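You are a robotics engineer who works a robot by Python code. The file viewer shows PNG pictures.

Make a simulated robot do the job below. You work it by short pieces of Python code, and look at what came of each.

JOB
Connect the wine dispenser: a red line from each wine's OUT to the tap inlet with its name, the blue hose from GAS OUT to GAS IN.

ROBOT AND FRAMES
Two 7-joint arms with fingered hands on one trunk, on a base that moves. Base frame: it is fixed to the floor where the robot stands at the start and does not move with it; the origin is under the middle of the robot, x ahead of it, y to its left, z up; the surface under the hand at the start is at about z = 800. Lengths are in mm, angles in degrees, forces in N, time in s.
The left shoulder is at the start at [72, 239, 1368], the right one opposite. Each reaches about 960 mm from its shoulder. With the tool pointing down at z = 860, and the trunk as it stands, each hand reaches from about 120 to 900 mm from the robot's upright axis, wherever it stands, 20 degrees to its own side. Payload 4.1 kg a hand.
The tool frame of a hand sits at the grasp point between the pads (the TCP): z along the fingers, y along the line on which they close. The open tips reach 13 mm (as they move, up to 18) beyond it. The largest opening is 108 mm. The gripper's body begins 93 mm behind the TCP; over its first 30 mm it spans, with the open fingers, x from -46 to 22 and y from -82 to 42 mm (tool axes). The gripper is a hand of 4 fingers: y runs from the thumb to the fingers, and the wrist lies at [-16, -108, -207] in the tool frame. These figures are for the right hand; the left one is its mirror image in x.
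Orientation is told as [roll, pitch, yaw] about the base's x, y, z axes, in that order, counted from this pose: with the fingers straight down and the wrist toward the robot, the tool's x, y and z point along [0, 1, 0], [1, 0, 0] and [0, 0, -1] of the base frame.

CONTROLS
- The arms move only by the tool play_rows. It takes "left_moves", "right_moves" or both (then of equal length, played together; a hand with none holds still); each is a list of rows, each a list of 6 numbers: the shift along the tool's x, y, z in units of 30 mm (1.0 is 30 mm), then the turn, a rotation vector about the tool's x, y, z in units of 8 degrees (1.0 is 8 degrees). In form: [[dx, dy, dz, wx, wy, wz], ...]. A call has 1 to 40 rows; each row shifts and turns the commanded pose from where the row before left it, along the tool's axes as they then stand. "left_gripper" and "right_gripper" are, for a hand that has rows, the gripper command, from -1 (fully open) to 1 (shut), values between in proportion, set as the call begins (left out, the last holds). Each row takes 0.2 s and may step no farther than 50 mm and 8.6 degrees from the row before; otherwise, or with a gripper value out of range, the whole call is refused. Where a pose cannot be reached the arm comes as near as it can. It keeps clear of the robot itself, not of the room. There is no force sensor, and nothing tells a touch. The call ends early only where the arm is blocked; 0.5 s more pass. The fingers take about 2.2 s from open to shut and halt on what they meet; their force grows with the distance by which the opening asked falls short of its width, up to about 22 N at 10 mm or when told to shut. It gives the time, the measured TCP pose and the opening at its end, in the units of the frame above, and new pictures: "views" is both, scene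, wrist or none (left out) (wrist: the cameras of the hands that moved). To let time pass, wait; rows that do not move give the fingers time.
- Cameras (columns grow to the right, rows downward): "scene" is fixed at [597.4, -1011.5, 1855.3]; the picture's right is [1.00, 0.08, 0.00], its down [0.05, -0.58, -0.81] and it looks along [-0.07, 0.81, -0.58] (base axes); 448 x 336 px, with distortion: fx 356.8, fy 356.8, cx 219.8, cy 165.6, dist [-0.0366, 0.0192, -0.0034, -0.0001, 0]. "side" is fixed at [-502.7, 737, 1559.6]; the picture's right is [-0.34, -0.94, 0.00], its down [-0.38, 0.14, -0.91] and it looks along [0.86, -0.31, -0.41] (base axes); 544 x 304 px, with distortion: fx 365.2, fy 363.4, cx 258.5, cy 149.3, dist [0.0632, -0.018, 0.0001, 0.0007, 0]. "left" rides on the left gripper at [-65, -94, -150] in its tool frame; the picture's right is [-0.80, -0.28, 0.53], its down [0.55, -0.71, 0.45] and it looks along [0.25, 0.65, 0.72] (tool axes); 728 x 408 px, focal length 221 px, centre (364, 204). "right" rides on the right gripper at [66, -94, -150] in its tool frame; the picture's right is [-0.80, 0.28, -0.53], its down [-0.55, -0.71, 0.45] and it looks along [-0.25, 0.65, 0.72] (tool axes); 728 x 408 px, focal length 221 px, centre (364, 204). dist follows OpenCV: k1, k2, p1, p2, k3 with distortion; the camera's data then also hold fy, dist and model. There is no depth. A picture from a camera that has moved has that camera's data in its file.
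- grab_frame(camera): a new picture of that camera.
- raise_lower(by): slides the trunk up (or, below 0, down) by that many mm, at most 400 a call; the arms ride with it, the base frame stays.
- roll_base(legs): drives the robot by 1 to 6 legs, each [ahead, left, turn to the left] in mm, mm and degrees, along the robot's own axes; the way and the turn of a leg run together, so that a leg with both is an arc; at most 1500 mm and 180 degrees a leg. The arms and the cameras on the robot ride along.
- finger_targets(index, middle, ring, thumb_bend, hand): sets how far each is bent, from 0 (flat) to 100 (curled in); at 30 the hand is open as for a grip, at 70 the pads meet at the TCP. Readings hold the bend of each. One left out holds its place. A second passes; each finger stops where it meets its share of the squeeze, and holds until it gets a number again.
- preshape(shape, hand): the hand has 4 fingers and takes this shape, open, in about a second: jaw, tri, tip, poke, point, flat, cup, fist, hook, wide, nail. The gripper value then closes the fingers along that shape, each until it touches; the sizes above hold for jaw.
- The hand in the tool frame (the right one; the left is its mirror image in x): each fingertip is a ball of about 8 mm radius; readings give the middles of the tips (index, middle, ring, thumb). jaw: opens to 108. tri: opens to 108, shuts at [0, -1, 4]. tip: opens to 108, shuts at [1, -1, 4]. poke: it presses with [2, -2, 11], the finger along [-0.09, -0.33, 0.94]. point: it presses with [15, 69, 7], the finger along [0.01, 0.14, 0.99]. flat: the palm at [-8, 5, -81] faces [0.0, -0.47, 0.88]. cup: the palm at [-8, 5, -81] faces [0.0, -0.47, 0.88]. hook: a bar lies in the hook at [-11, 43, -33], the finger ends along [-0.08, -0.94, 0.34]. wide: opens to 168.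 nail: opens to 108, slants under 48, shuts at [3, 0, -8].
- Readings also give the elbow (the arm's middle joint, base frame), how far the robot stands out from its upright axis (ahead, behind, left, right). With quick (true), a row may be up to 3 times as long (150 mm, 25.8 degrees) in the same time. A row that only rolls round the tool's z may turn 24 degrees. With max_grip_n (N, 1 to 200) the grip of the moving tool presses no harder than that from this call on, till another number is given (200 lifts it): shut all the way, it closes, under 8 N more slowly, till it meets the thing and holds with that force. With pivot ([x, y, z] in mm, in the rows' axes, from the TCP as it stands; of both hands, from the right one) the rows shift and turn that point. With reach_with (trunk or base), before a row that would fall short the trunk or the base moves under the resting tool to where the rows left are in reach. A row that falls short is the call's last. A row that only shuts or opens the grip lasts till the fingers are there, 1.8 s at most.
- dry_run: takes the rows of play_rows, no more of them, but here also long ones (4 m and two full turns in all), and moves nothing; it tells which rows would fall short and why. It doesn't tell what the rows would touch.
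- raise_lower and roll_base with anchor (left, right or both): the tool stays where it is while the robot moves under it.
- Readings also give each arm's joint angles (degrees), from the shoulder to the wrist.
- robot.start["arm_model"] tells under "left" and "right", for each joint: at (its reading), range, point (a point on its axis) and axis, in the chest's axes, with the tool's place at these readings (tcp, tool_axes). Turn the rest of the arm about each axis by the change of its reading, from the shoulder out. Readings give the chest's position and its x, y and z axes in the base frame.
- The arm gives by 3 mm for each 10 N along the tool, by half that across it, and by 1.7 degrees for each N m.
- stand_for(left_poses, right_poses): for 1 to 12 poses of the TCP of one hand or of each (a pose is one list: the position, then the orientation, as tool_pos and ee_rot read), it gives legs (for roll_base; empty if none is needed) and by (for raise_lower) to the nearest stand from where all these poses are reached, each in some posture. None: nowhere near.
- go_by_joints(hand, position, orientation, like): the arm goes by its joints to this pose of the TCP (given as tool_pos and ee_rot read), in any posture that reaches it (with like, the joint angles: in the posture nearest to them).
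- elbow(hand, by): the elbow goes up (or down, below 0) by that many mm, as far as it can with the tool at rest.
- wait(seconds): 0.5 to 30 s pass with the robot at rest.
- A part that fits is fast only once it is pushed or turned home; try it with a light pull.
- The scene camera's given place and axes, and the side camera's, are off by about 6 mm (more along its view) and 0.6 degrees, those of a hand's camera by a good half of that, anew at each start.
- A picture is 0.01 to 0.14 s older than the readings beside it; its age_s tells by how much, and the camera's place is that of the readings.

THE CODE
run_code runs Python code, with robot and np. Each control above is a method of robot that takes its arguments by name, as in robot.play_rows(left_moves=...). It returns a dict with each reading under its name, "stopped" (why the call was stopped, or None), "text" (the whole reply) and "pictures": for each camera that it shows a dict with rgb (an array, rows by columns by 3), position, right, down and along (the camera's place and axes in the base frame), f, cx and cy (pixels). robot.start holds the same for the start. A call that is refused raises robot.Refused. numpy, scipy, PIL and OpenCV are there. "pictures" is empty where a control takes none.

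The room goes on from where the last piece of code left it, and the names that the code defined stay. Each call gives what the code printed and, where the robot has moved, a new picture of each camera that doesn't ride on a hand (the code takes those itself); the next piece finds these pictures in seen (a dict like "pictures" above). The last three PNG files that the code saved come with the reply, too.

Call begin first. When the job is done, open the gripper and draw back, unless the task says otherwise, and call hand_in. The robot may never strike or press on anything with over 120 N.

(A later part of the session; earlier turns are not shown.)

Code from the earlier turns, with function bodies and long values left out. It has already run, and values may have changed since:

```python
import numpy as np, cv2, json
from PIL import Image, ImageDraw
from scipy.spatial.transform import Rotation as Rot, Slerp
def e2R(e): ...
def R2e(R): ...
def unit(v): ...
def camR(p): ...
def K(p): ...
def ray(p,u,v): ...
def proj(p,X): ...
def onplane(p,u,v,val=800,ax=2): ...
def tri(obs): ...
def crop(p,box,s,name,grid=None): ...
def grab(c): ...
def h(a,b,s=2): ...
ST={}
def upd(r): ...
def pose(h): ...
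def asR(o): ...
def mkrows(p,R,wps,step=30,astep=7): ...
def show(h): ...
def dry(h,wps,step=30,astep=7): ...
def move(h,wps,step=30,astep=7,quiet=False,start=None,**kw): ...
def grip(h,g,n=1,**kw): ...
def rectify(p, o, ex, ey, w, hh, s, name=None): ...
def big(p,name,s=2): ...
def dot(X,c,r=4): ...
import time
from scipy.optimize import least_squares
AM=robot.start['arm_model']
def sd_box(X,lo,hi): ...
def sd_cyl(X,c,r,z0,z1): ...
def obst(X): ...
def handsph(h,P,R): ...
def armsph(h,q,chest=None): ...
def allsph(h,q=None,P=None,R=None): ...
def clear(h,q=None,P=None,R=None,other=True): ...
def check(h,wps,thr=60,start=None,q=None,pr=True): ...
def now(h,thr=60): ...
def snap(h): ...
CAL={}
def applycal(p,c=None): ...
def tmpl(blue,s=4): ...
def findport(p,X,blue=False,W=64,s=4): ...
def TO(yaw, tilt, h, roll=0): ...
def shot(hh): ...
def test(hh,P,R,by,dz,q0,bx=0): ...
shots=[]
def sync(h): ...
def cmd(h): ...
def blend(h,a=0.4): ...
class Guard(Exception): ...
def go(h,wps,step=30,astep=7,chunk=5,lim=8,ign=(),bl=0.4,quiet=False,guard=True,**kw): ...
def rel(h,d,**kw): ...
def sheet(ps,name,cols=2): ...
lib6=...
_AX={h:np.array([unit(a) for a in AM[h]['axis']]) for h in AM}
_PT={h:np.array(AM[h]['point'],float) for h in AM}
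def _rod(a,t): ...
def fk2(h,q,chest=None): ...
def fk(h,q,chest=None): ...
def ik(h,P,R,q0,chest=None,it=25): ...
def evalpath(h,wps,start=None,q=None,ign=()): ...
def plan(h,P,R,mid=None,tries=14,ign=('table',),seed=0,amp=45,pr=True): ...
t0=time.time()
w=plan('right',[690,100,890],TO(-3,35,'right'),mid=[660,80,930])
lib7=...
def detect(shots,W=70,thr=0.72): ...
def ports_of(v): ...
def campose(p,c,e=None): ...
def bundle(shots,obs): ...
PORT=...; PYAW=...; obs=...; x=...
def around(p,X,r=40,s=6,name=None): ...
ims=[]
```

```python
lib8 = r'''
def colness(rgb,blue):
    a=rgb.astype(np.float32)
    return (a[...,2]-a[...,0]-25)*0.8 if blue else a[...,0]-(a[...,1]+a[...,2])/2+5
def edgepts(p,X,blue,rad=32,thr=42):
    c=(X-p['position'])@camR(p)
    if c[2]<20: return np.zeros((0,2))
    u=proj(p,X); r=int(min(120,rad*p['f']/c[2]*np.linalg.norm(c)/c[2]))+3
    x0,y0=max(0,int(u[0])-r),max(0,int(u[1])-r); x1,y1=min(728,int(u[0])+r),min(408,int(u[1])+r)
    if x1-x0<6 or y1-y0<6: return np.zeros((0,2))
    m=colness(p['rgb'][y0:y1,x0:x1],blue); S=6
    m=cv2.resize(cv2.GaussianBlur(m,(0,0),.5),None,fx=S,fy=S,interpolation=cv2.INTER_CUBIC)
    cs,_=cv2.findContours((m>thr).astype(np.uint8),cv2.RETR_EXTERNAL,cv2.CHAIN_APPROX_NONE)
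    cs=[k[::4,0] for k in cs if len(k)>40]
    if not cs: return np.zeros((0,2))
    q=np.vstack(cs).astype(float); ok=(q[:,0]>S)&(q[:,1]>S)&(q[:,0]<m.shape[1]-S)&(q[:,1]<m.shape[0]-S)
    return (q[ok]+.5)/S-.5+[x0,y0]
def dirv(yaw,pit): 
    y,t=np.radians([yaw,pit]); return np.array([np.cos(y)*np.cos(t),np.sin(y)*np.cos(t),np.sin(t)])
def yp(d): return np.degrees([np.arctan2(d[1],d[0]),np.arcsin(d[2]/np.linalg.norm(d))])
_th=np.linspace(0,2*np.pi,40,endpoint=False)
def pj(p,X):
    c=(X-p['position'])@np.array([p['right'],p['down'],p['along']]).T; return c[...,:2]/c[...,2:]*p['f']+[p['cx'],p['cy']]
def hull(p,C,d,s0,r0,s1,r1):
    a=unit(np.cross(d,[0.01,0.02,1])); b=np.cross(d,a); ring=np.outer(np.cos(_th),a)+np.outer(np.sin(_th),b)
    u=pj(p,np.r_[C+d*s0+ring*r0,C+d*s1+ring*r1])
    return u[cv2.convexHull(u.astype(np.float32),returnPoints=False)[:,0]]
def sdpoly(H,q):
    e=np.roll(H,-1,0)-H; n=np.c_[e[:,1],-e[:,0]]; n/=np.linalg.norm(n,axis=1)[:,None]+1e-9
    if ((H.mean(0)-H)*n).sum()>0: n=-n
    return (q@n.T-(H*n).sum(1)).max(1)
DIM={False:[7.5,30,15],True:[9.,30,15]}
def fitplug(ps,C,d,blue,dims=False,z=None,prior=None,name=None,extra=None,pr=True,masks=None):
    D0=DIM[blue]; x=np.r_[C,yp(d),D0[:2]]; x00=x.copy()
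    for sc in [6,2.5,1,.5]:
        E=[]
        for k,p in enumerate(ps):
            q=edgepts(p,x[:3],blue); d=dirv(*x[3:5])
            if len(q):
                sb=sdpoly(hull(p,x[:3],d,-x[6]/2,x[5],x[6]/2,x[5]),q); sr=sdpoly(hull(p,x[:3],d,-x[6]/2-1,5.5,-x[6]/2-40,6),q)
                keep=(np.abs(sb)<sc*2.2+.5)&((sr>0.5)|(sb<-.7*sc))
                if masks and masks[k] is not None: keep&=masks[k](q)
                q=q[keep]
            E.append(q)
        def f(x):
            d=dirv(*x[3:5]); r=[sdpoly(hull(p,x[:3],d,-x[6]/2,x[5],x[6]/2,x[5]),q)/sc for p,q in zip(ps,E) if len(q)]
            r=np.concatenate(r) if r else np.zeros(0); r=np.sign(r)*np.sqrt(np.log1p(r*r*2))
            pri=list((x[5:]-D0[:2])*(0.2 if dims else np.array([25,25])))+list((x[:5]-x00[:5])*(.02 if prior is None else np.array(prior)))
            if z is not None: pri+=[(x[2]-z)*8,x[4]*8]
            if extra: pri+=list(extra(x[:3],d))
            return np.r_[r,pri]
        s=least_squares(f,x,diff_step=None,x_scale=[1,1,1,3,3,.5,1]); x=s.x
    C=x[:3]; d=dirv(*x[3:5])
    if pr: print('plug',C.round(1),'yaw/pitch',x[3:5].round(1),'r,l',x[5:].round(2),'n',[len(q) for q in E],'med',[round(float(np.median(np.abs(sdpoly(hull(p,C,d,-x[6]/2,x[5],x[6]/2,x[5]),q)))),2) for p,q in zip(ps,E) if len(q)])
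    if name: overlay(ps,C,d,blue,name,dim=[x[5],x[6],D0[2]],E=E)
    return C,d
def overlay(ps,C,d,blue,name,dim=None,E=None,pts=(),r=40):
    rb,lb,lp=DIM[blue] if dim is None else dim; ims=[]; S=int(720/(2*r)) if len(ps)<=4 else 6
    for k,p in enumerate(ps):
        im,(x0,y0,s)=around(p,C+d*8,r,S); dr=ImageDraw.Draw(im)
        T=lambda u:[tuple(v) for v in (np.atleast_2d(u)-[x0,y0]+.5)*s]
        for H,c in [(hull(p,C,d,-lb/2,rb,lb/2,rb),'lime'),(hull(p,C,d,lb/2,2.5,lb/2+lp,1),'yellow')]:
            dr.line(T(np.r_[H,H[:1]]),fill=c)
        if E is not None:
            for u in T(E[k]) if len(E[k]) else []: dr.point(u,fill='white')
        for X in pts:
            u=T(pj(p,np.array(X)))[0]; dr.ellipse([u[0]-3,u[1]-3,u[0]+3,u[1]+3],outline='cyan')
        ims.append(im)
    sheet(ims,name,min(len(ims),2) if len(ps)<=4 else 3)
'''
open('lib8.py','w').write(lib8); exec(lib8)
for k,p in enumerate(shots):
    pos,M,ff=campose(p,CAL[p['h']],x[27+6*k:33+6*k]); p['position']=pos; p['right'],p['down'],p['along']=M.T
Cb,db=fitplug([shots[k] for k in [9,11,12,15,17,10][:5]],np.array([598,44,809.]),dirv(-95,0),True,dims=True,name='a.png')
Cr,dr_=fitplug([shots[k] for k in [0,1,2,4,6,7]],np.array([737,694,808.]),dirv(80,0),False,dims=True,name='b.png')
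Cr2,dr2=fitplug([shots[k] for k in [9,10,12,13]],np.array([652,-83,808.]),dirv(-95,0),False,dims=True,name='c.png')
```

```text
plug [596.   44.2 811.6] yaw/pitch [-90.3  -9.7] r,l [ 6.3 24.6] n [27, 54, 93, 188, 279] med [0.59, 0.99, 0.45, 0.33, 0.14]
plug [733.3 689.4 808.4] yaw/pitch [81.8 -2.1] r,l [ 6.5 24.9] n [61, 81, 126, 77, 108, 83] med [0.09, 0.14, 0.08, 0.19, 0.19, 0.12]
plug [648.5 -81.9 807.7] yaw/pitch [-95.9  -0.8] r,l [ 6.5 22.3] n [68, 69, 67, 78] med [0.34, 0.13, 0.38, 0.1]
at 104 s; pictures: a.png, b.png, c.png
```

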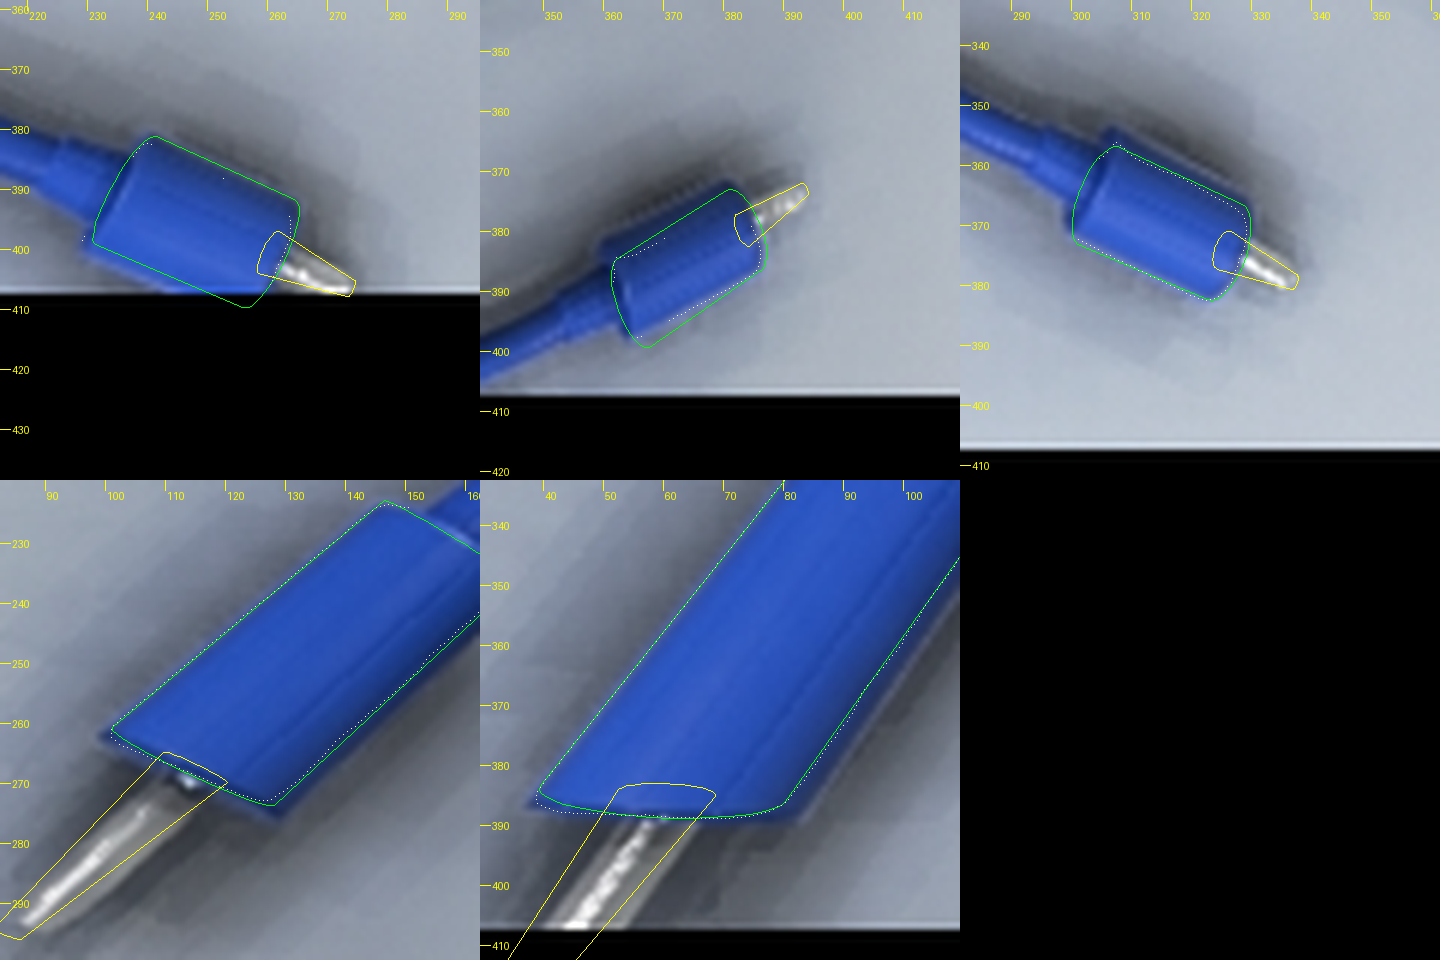

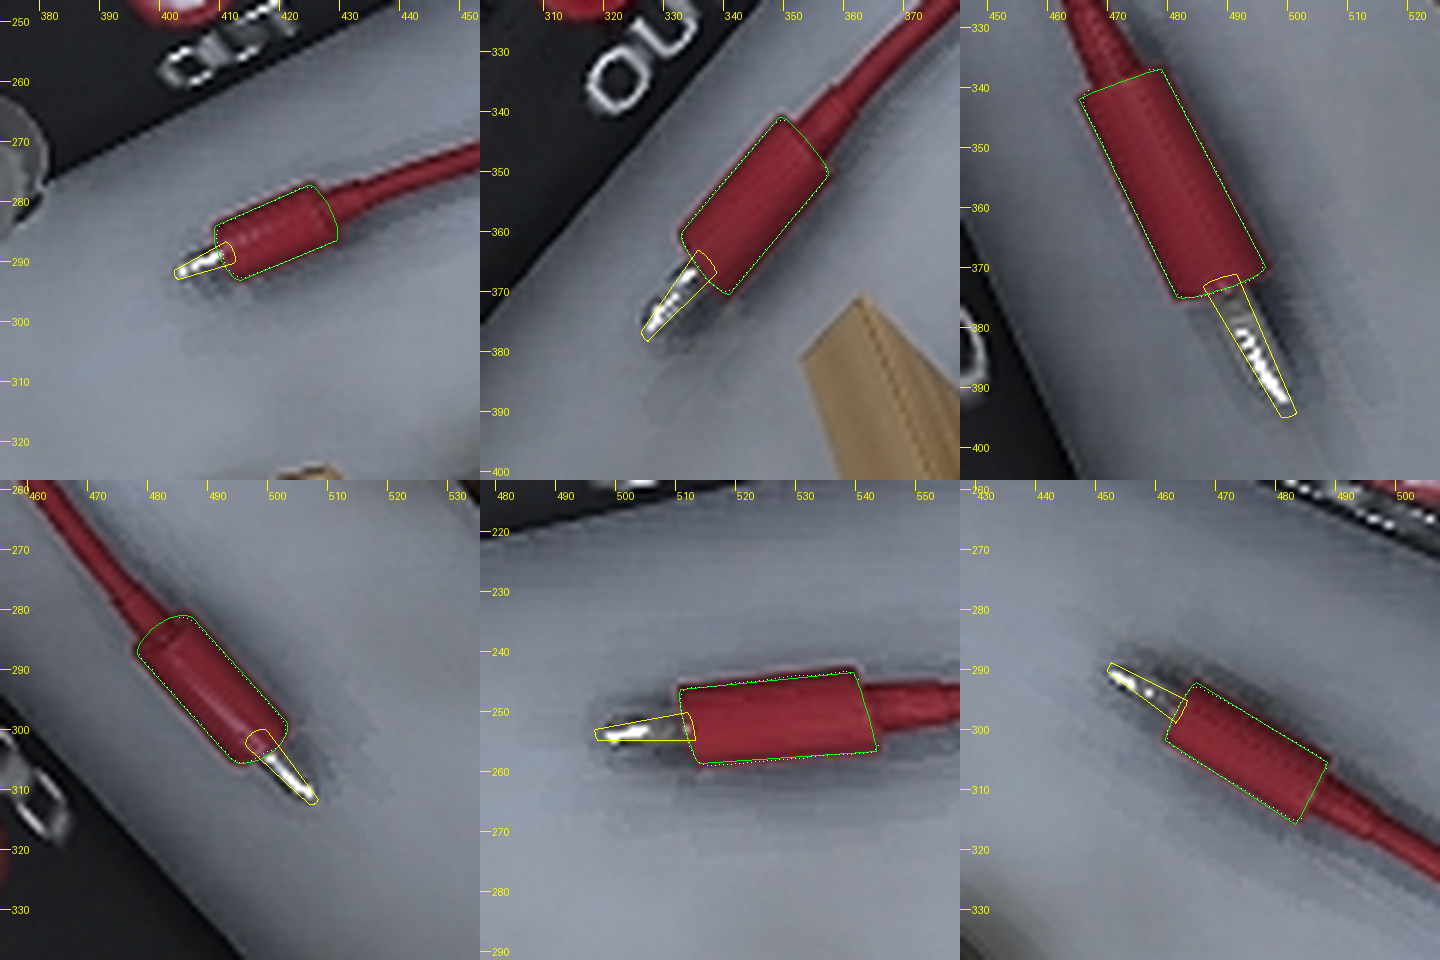

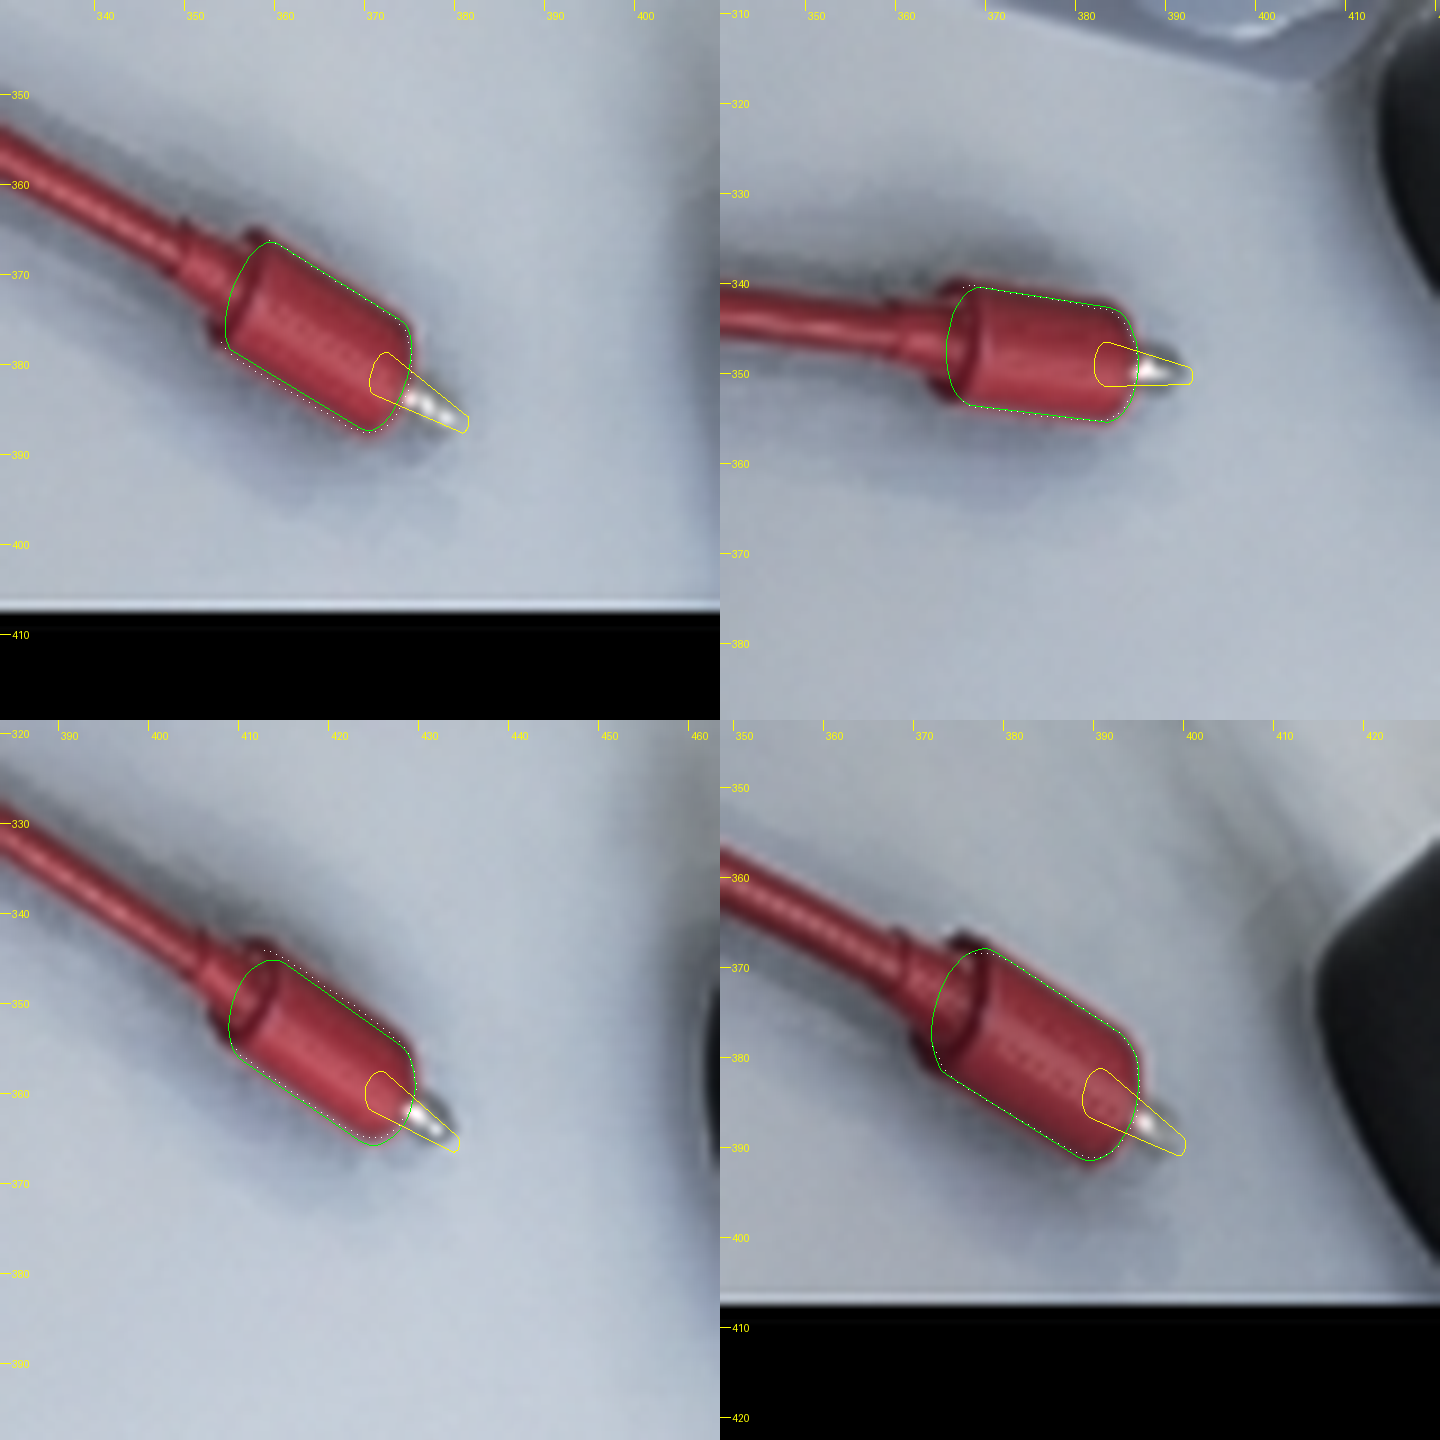

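```python
lib8=lib8.replace("rad=32,thr=42","rad=32,thr=30").replace("DIM={False:[7.5,30,15],True:[9.,30,15]}","DIM={False:[6.9,25.5,14],True:[6.9,25.5,14]}")
open('lib8.py','w').write(lib8); exec(lib8)
Cb,db=fitplug([shots[k] for k in [11,12,15,17]],np.array([597,44,809.]),dirv(-90,0),True,dims=True)
Cr,dr_=fitplug([shots[k] for k in [0,1,2,4,6,7]],np.array([733,689,808.]),dirv(80,0),False,dims=True)
Cr2,dr2=fitplug([shots[k] for k in [9,10,12,13]],np.array([649,-82,808.]),dirv(-95,0),False)
PO=np.array([PORT[0,0],PORT[0,1],0]); NRM=dirv(PYAW,0); LAT=dirv(PYAW+90,0); UP=np.array([0,0,1.])
PIN={'right':np.array([0.5,-0.5,4.]),'left':np.array([-0.5,-0.5,4.])}
def gpose(h,C,yaw,tilt=35,roll=0):
    R=TO(yaw,tilt,h,roll); return np.array(C,float)-R@PIN[h],R
grip('right',0.35)
P,R=gpose('right',Cr2+UP*35,yp(dr2)[0])
w=plan('right',P,R,mid=[660,20,930],tries=30)
go('right',w)
p=snap('right'); C,d=fitplug([p],Cr2,dr2,False,z=807.8,name='a.png'); big(p,'b.png')
```

```text
plug [596.   44.  812.1] yaw/pitch [-92.1  -2.9] r,l [ 6.7 25.3] n [74, 97, 191, 285] med [0.95, 0.24, 0.33, 0.14]
plug [733.5 689.4 808.1] yaw/pitch [81.7 -2.2] r,l [ 7.  25.4] n [65, 84, 128, 80, 110, 86] med [0.09, 0.15, 0.08, 0.11, 0.16, 0.13]
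plug [648.7 -81.  807.5] yaw/pitch [-95.4  -1.9] r,l [ 6.9 25.5] n [76, 75, 72, 85] med [0.33, 0.18, 0.42, 0.14]
plan right {'err': np.float64(0.0), 'marg': np.float64(41.0), 'clear': np.float64(68.0), 'ck': ('plinth', 10, 10), 'speed': np.float64(11.0), 'q': array([ 49.,  57., -86.,  95.,  15., -74.,  71.]), 'n': np.int64(15), 'endm': np.float64(41.0), 'elb': array([ 322., -166., 1172.])}
right [651.3 -81.4 845.5] [-34.9   0.2  -5.7] w 34.1 elb [ 318.4 -164.3 1173. ] q [ 48.1  57.1 -84.5  94.2  14.6 -73.5  70.2] t 109.9
   err [ 1.9 -2.3 -0.6] [ 0.1  0.2 -0.3] {}
plug [648.3 -79.5 807.8] yaw/pitch [-96.  -0.] r,l [ 6.9 25.5] n [91] med [0.15]
at 110 s; pictures: scene, side, a.png, b.png
```

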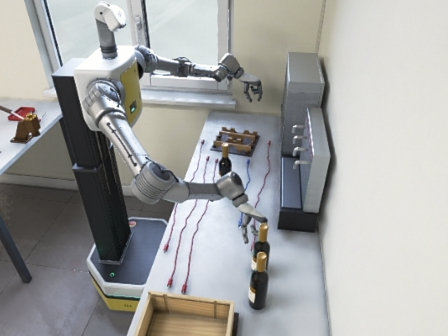

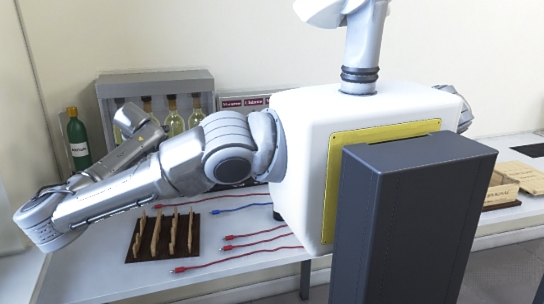

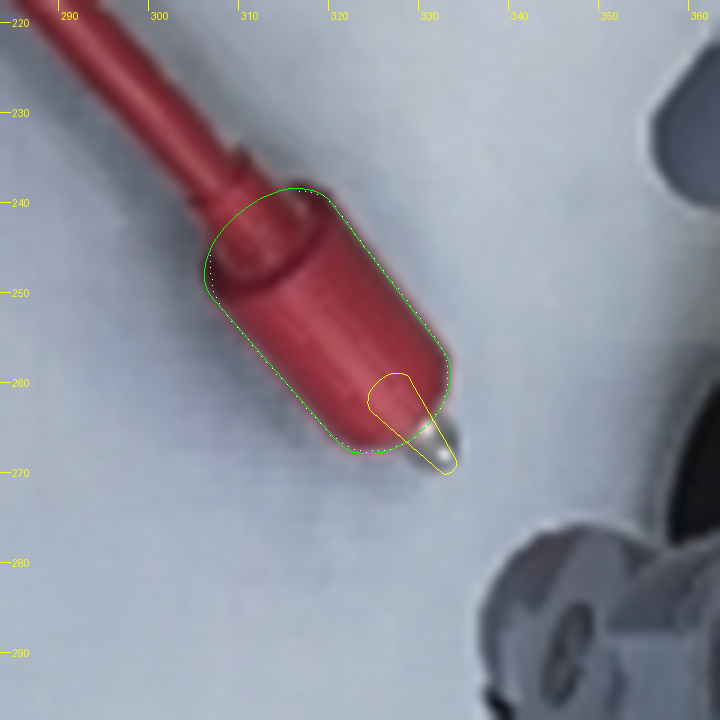

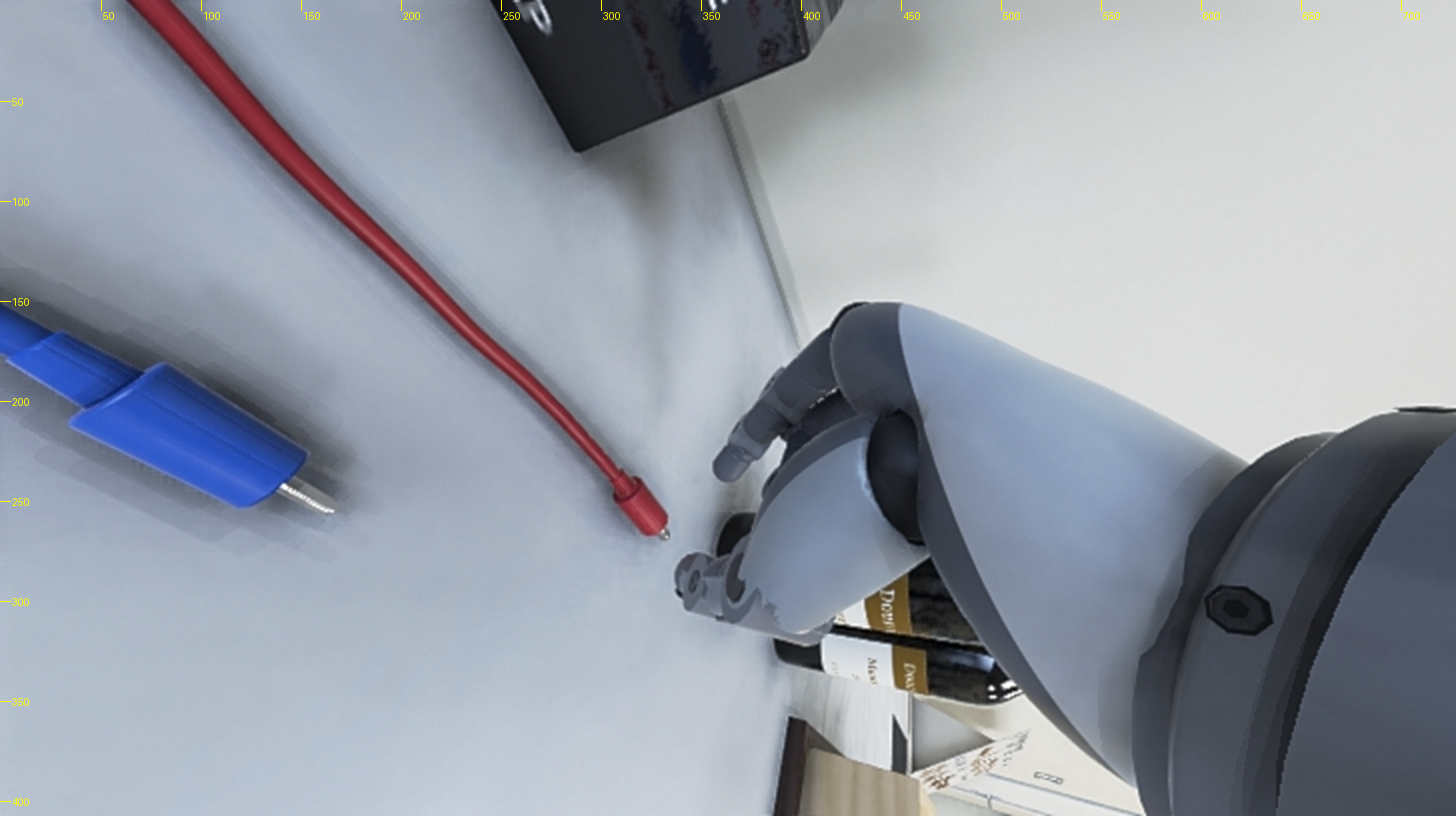

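```python
def goto_meas(h,P,R,**kw):
    # shift the commanded pose by (wanted - measured)
    pm,Rm=pose(h); pc,Rc=cmd(h)
    return go(h,[(pc+np.array(P)-pm,R@Rm.T@Rc)],**kw)
def intool(p,C,d): return (C-p['P'])@p['R'], d@p['R']
P,R=gpose('right',C+UP*12-d*1,yp(d)[0]); goto_meas('right',P,R,step=12,ign=('table',))
p1=snap('right'); C1,d1=fitplug([p1],C,d,False,z=807.8); C2,d2=fitplug([p,p1],C,d,False)
P,R=gpose('right',C1+UP*1.0-d1*1,yp(d1)[0]); goto_meas('right',P,R,step=5,ign=('table',))
p2=snap('right'); C3,d3=fitplug([p2],C1,d1,False,z=807.8,name='a.png'); print(intool(p2,C3,d3),ST['right_fingertips'])
print([ (p2['P']+p2['R']@np.array(t)).round(1) for t in ST['right_fingertips']])
```

```text
right [649.7 -76.2 823.9] [-35.4  -0.3  -5.5] w 34.1 elb [ 317.3 -153.3 1160.1] q [ 46.6  54.7 -84.9  91.3  12.2 -72.9  71.5] t 110.6
   err [ 1.8 -0.9  0.2] [-0.4 -0.1  0.3] {}
plug [649.5 -80.8 807.7] yaw/pitch [-96.1  -0. ] r,l [ 6.8 25.5] n [91] med [0.09]
plug [645.8 -74.9 812.2] yaw/pitch [-90.7  -7.3] r,l [ 6.8 25.5] n [83, 83] med [0.14, 0.31]
right [648.8 -77.2 813.8] [-34.8  -0.3  -6. ] w 34.1 elb [ 315.3 -154.5 1151.9] q [ 45.9  53.9 -84.8  89.5  12.  -71.8  72. ] t 111.6
   err [-0.4  0.3  1.6] [-0.  -0.4  0.3] {'table': (36, 10)}
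plug [649.5 -81.2 807.7] yaw/pitch [-96.8  -0.1] r,l [ 6.8 25.5] n [95] med [0.08]
(array([0.3, 1.1, 7.2]), array([-0.8, -0. ,  0.6])) [[0.2, 24.6, 4.1], [-9.4, -4.3, -51.0], [-27.2, -8.1, -60.6], [-2.3, -26.5, 3.0]]
[array([673.1, -81.9, 810.4]), array([646.5, -55.5, 861. ]), array([641.7, -64.1, 879. ]), array([622.1, -78. , 812.5])]
at 112 s; pictures: scene, side, a.png
```

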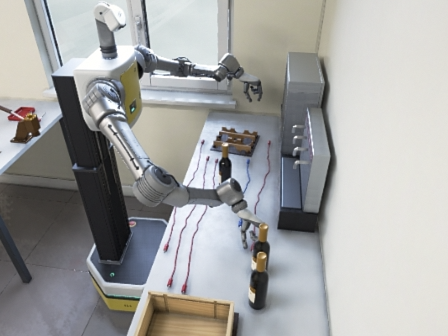

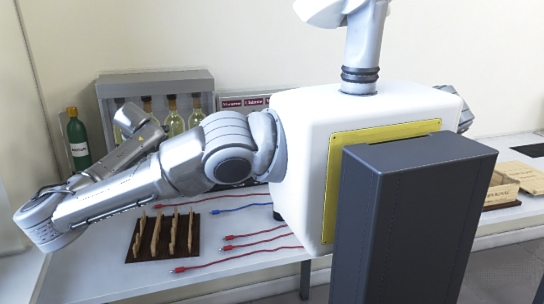

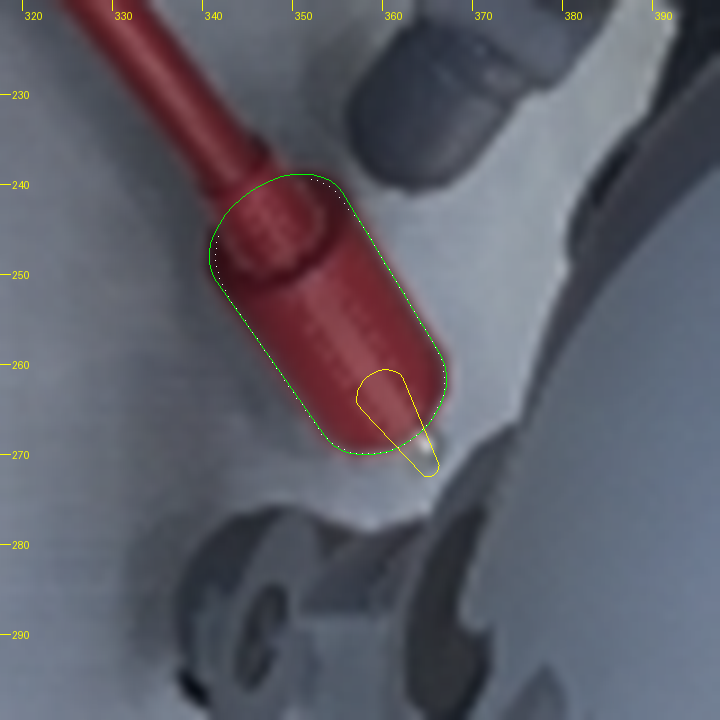

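```python
rel('right',[0.8,-0.5,-2.5],bl=0,ign=('table',))
p3=snap('right'); C4,d4=fitplug([p3],C3,d3,False,z=807.8,name='a.png'); print(intool(p3,C4,d4),ST['right_fingertips'])
print(pj(p2,C3),pj(p3,C4),pj(p2,C3-np.array([0.8,-0.5,-2.5])))
```

```text
right [649.1 -78.1 812.4] [-34.9  -0.4  -6. ] w 33.7 elb [ 316.4 -150.9 1146.7] q [ 45.8  53.7 -84.8  88.9  11.7 -71.5  72. ] t 112.1
   err [-0.8 -0.2  2.1] [-0.1 -0.3  0.2] {'table': (35, 10)}
plug [649.4 -80.4 807.7] yaw/pitch [-96.4  -0.1] r,l [ 6.9 25.5] n [96] med [0.1]
(array([0.9, 0.5, 5.1]), array([-0.8, -0. ,  0.6])) [[-0.3, 24.7, 4.2], [-9.4, -4.3, -51.0], [-27.2, -8.1, -60.6], [-2.3, -26.5, 3.0]]
[354.4 254.7] [354.8 256.2] [356.5 255.4]
at 112 s; pictures: scene, side, a.png
```

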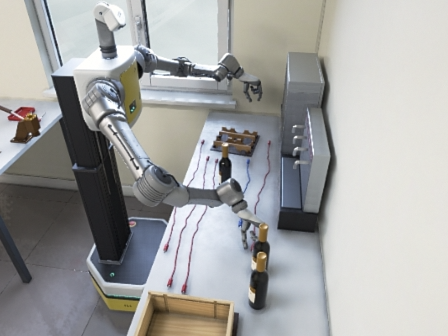

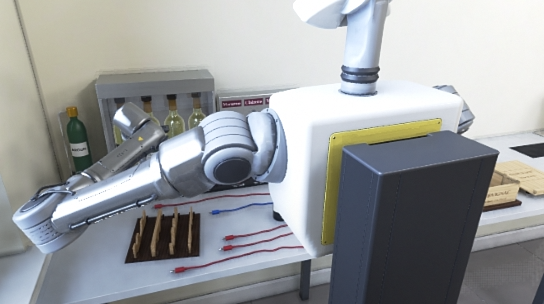

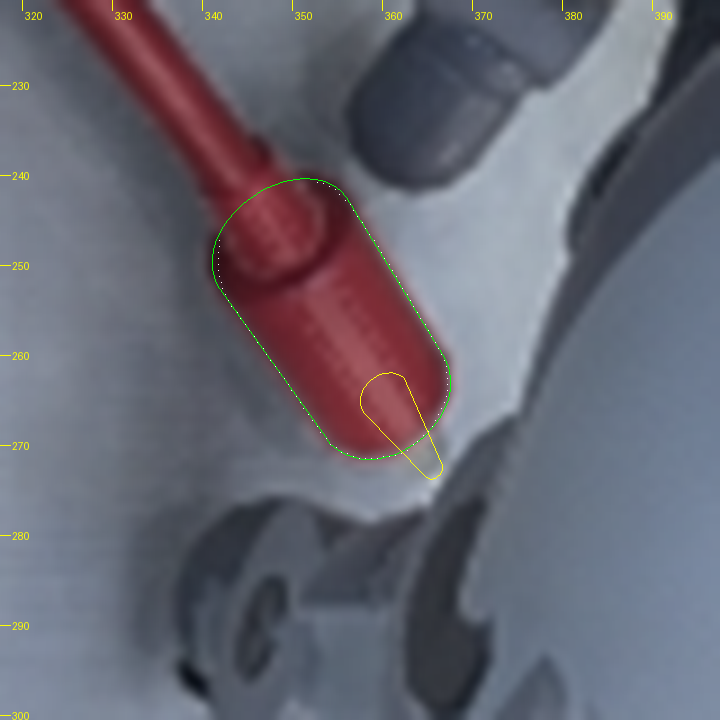

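```python
rel('right',[0,0,1.0],bl=0,ign=('table',))
r=grip('right',1,max_grip_n=6); print(r['right_grip_width'],r['right_fingertips'])
r=grip('right',1,n=3); print(r['right_grip_width'],r['right_fingertips'])
p4=snap('right'); C5,d5=fitplug([p4],C4,d4,False,z=807.8,name='a.png'); print(intool(p4,C5,d5))
```

```text
right [649.1 -77.9 812.4] [-35.   -0.3  -6. ] w 33.6 elb [ 314.4 -149.8 1150.1] q [ 45.8  53.7 -84.7  89.   11.7 -71.6  72. ] t 112.4
   err [-0.8 -0.   1.1] [-0.2 -0.2  0.2] {'table': (35, 10)}
11.1 [[-0.1, 15.9, 5.7], [-9.4, -4.3, -51.0], [-27.2, -8.1, -60.6], [-0.4, -16.2, 4.2]]
7.3 [[1.2, 12.6, 4.8], [-8.8, -4.1, -59.9], [-26.6, -7.2, -68.0], [0.2, -13.1, 3.6]]
plug [650.6 -82.1 807.8] yaw/pitch [-97.7  -0. ] r,l [ 6.9 25.5] n [48] med [0.11]
(array([-0.4, -0.3,  6.3]), array([-0.8, -0. ,  0.6]))
at 115 s; pictures: scene, side, a.png
```

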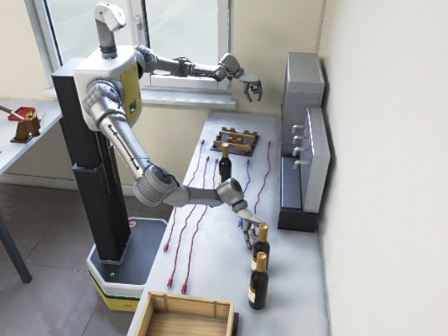

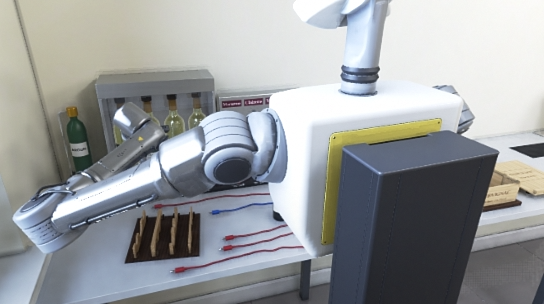

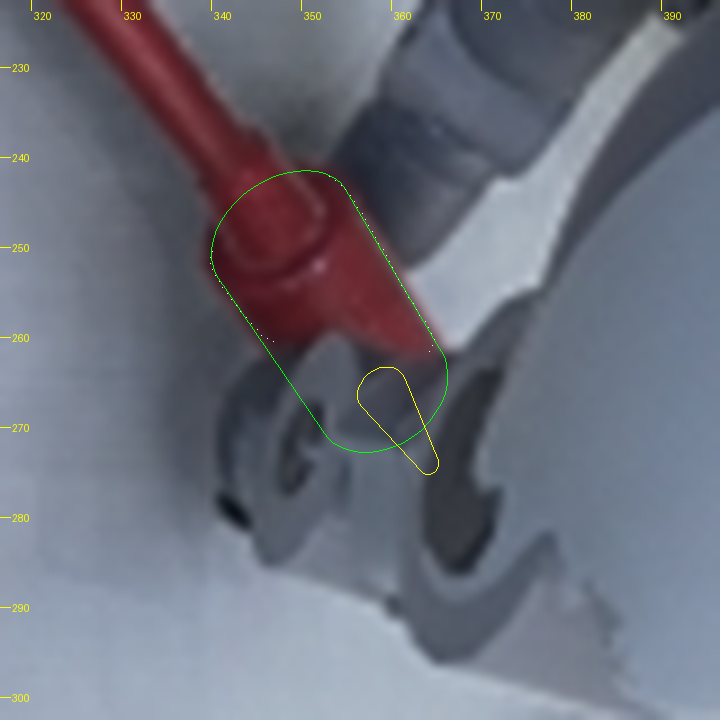

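```python
rel('right',[0,0,24],step=8,ign=('table',))
p5=snap('right'); print(ST['right_grip_width'],ST['right_fingertips'])
Ct,dt=intool(p4,C5,d5)
C6,d6=fitplug([p5],p5['P']+p5['R']@Ct,p5['R']@dt,False,prior=[1,1,1,.3,.3],name='a.png'); print(intool(p5,C6,d6)); big(p5,'b.png')
```

```text
right [650.3 -78.4 833.9] [-34.9  -0.2  -6.1] w 8.2 elb [ 317.2 -156.3 1167.2] q [ 47.5  55.8 -84.8  92.4  13.6 -73.1  71.3] t 115.6
   err [ 0.4 -0.5 -1.4] [-0.1 -0.1  0.1] {}
8.2 [[0.9, 13.2, 5.4], [-8.8, -4.1, -59.9], [-27.2, -6.3, -66.9], [0.3, -13.5, 3.5]]
plug [648.9 -83.6 828.9] yaw/pitch [-95.2   0.2] r,l [ 6.9 25.5] n [50] med [0.09]
(array([-1.5, -0.9,  7.2]), array([-0.8,  0. ,  0.6]))
at 116 s; pictures: scene, side, a.png, b.png
```

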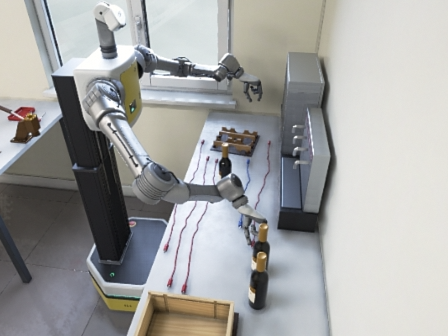

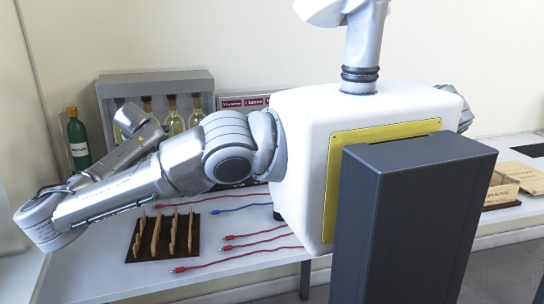

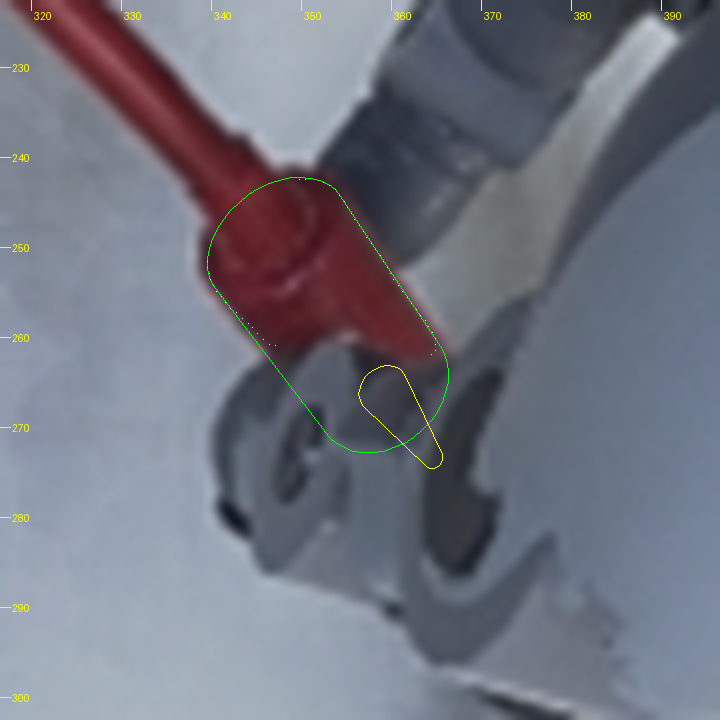

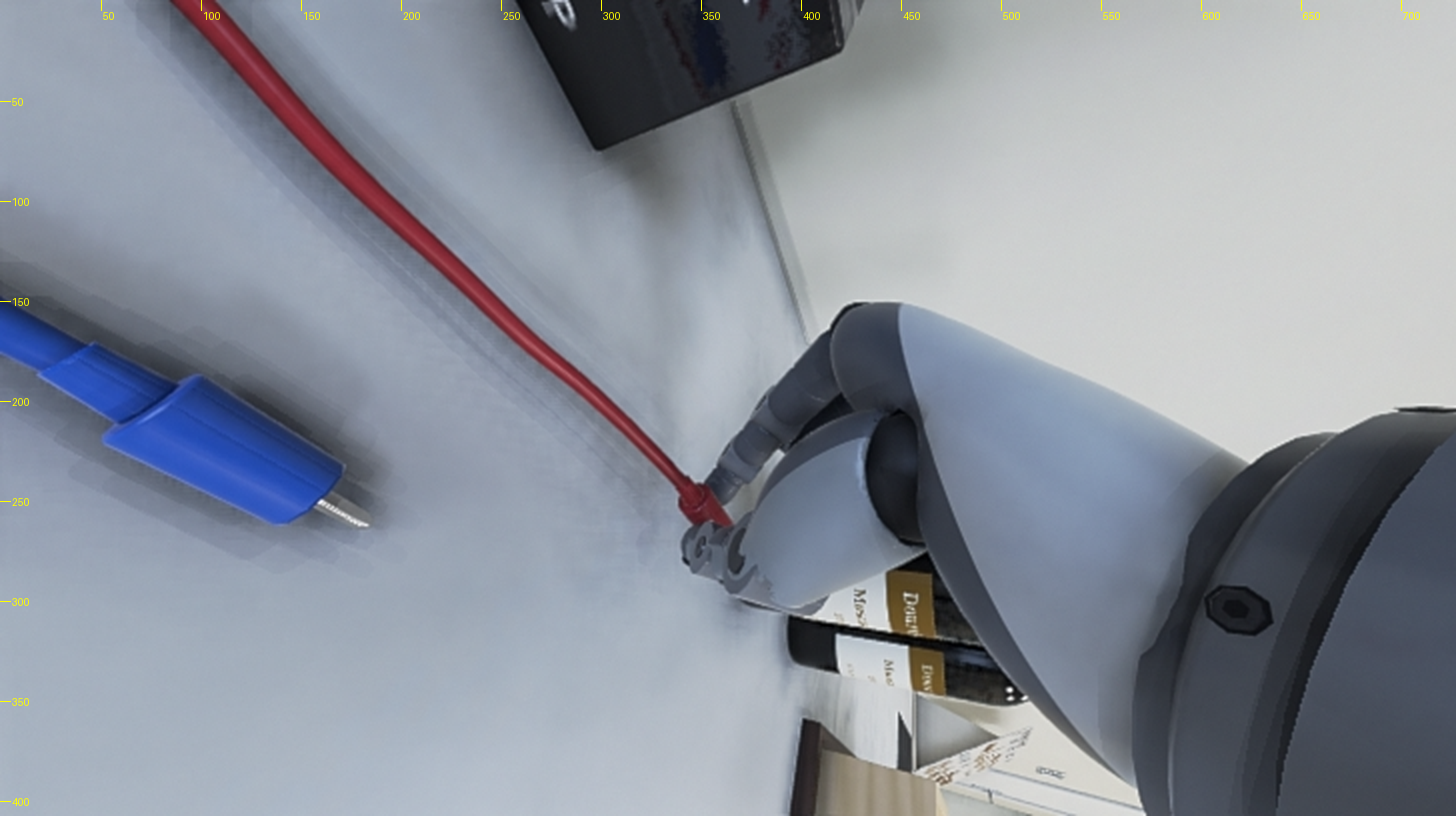

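```python
rel('right',[0,0,40],step=15,ign=('table',))
P,R=gpose('right',PORT[1]-NRM*55+UP*15,PYAW)
w=plan('right',P,R,mid=[660,40,890],tries=30,amp=25)
go('right',w,step=20,astep=6)
P,R=gpose('right',PORT[1]-NRM*50,PYAW); go('right',[(P,R)],step=10,ign=('table',))
pr_=snap('right'); big(pr_,'a.png'); print(ST['right_grip_width'])
w=plan('left',[690,480,930],[0,-15,-25]); go('left',w)
pl=snap('left'); big(pl,'b.png')
```

```text
right [650.5 -77.3 874.4] [-34.9  -0.2  -6.1] w 8.2 elb [ 312.  -168.7 1186.7] q [ 49.1  58.8 -82.8  97.8  16.  -76.3  69. ] t 116.9
   err [ 0.5  0.8 -0.4] [-0.1 -0.1  0. ] {}
plan right {'err': np.float64(0.0), 'marg': np.float64(39.0), 'clear': np.float64(50.0), 'ck': ('plinth', 12, 13), 'speed': np.float64(7.0), 'q': array([  62.,   51., -100.,   85.,    1.,   -3.,   30.]), 'n': np.int64(14), 'endm': np.float64(47.0), 'elb': array([ 378., -119., 1207.])}
right [700.3 185.7 856.9] [-34.9   0.2  86.3] w 7.1 elb [ 371.  -118.9 1207.5] q [ 60.9  51.1 -99.   86.2   2.   -3.6  28.1] t 123.6
   err [ 0.7 -0.9 -1.9] [-0.2  0.1 -0.1] {}
right [703.4 185.1 843.2] [-34.9   0.2  86.3] w 7.0 elb [ 375.  -113.9 1194.3] q [ 59.4  49.5 -98.1  83.3   1.9  -2.6  27.2] t 124.7
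   err [-1.2 -1.2 -0.6] [-0.2  0.1 -0.1] {}
7.0
plan left {'err': np.float64(0.0), 'marg': np.float64(27.0), 'clear': np.float64(46.0), 'ck': ('cab', 12, 9), 'speed': np.float64(3.0), 'q': array([ 32.,  37., -44., 103.,  21., -52.,  36.]), 'n': np.int64(10), 'endm': np.float64(41.0), 'elb': array([ 293.,  774., 1050.])}
left [692.1 478.7 928.9] [  0.1 -15.  -25. ] w 25.9 elb [ 291.   771.7 1043.3] q [ 31.4  36.1 -43.7 103.9  20.1 -53.3  35.8] t 127.8
   err [ 2.1 -1.3 -1.1] [ 0.1 -0.   0. ] {}
at 128 s; pictures: scene, side, a.png, b.png
```

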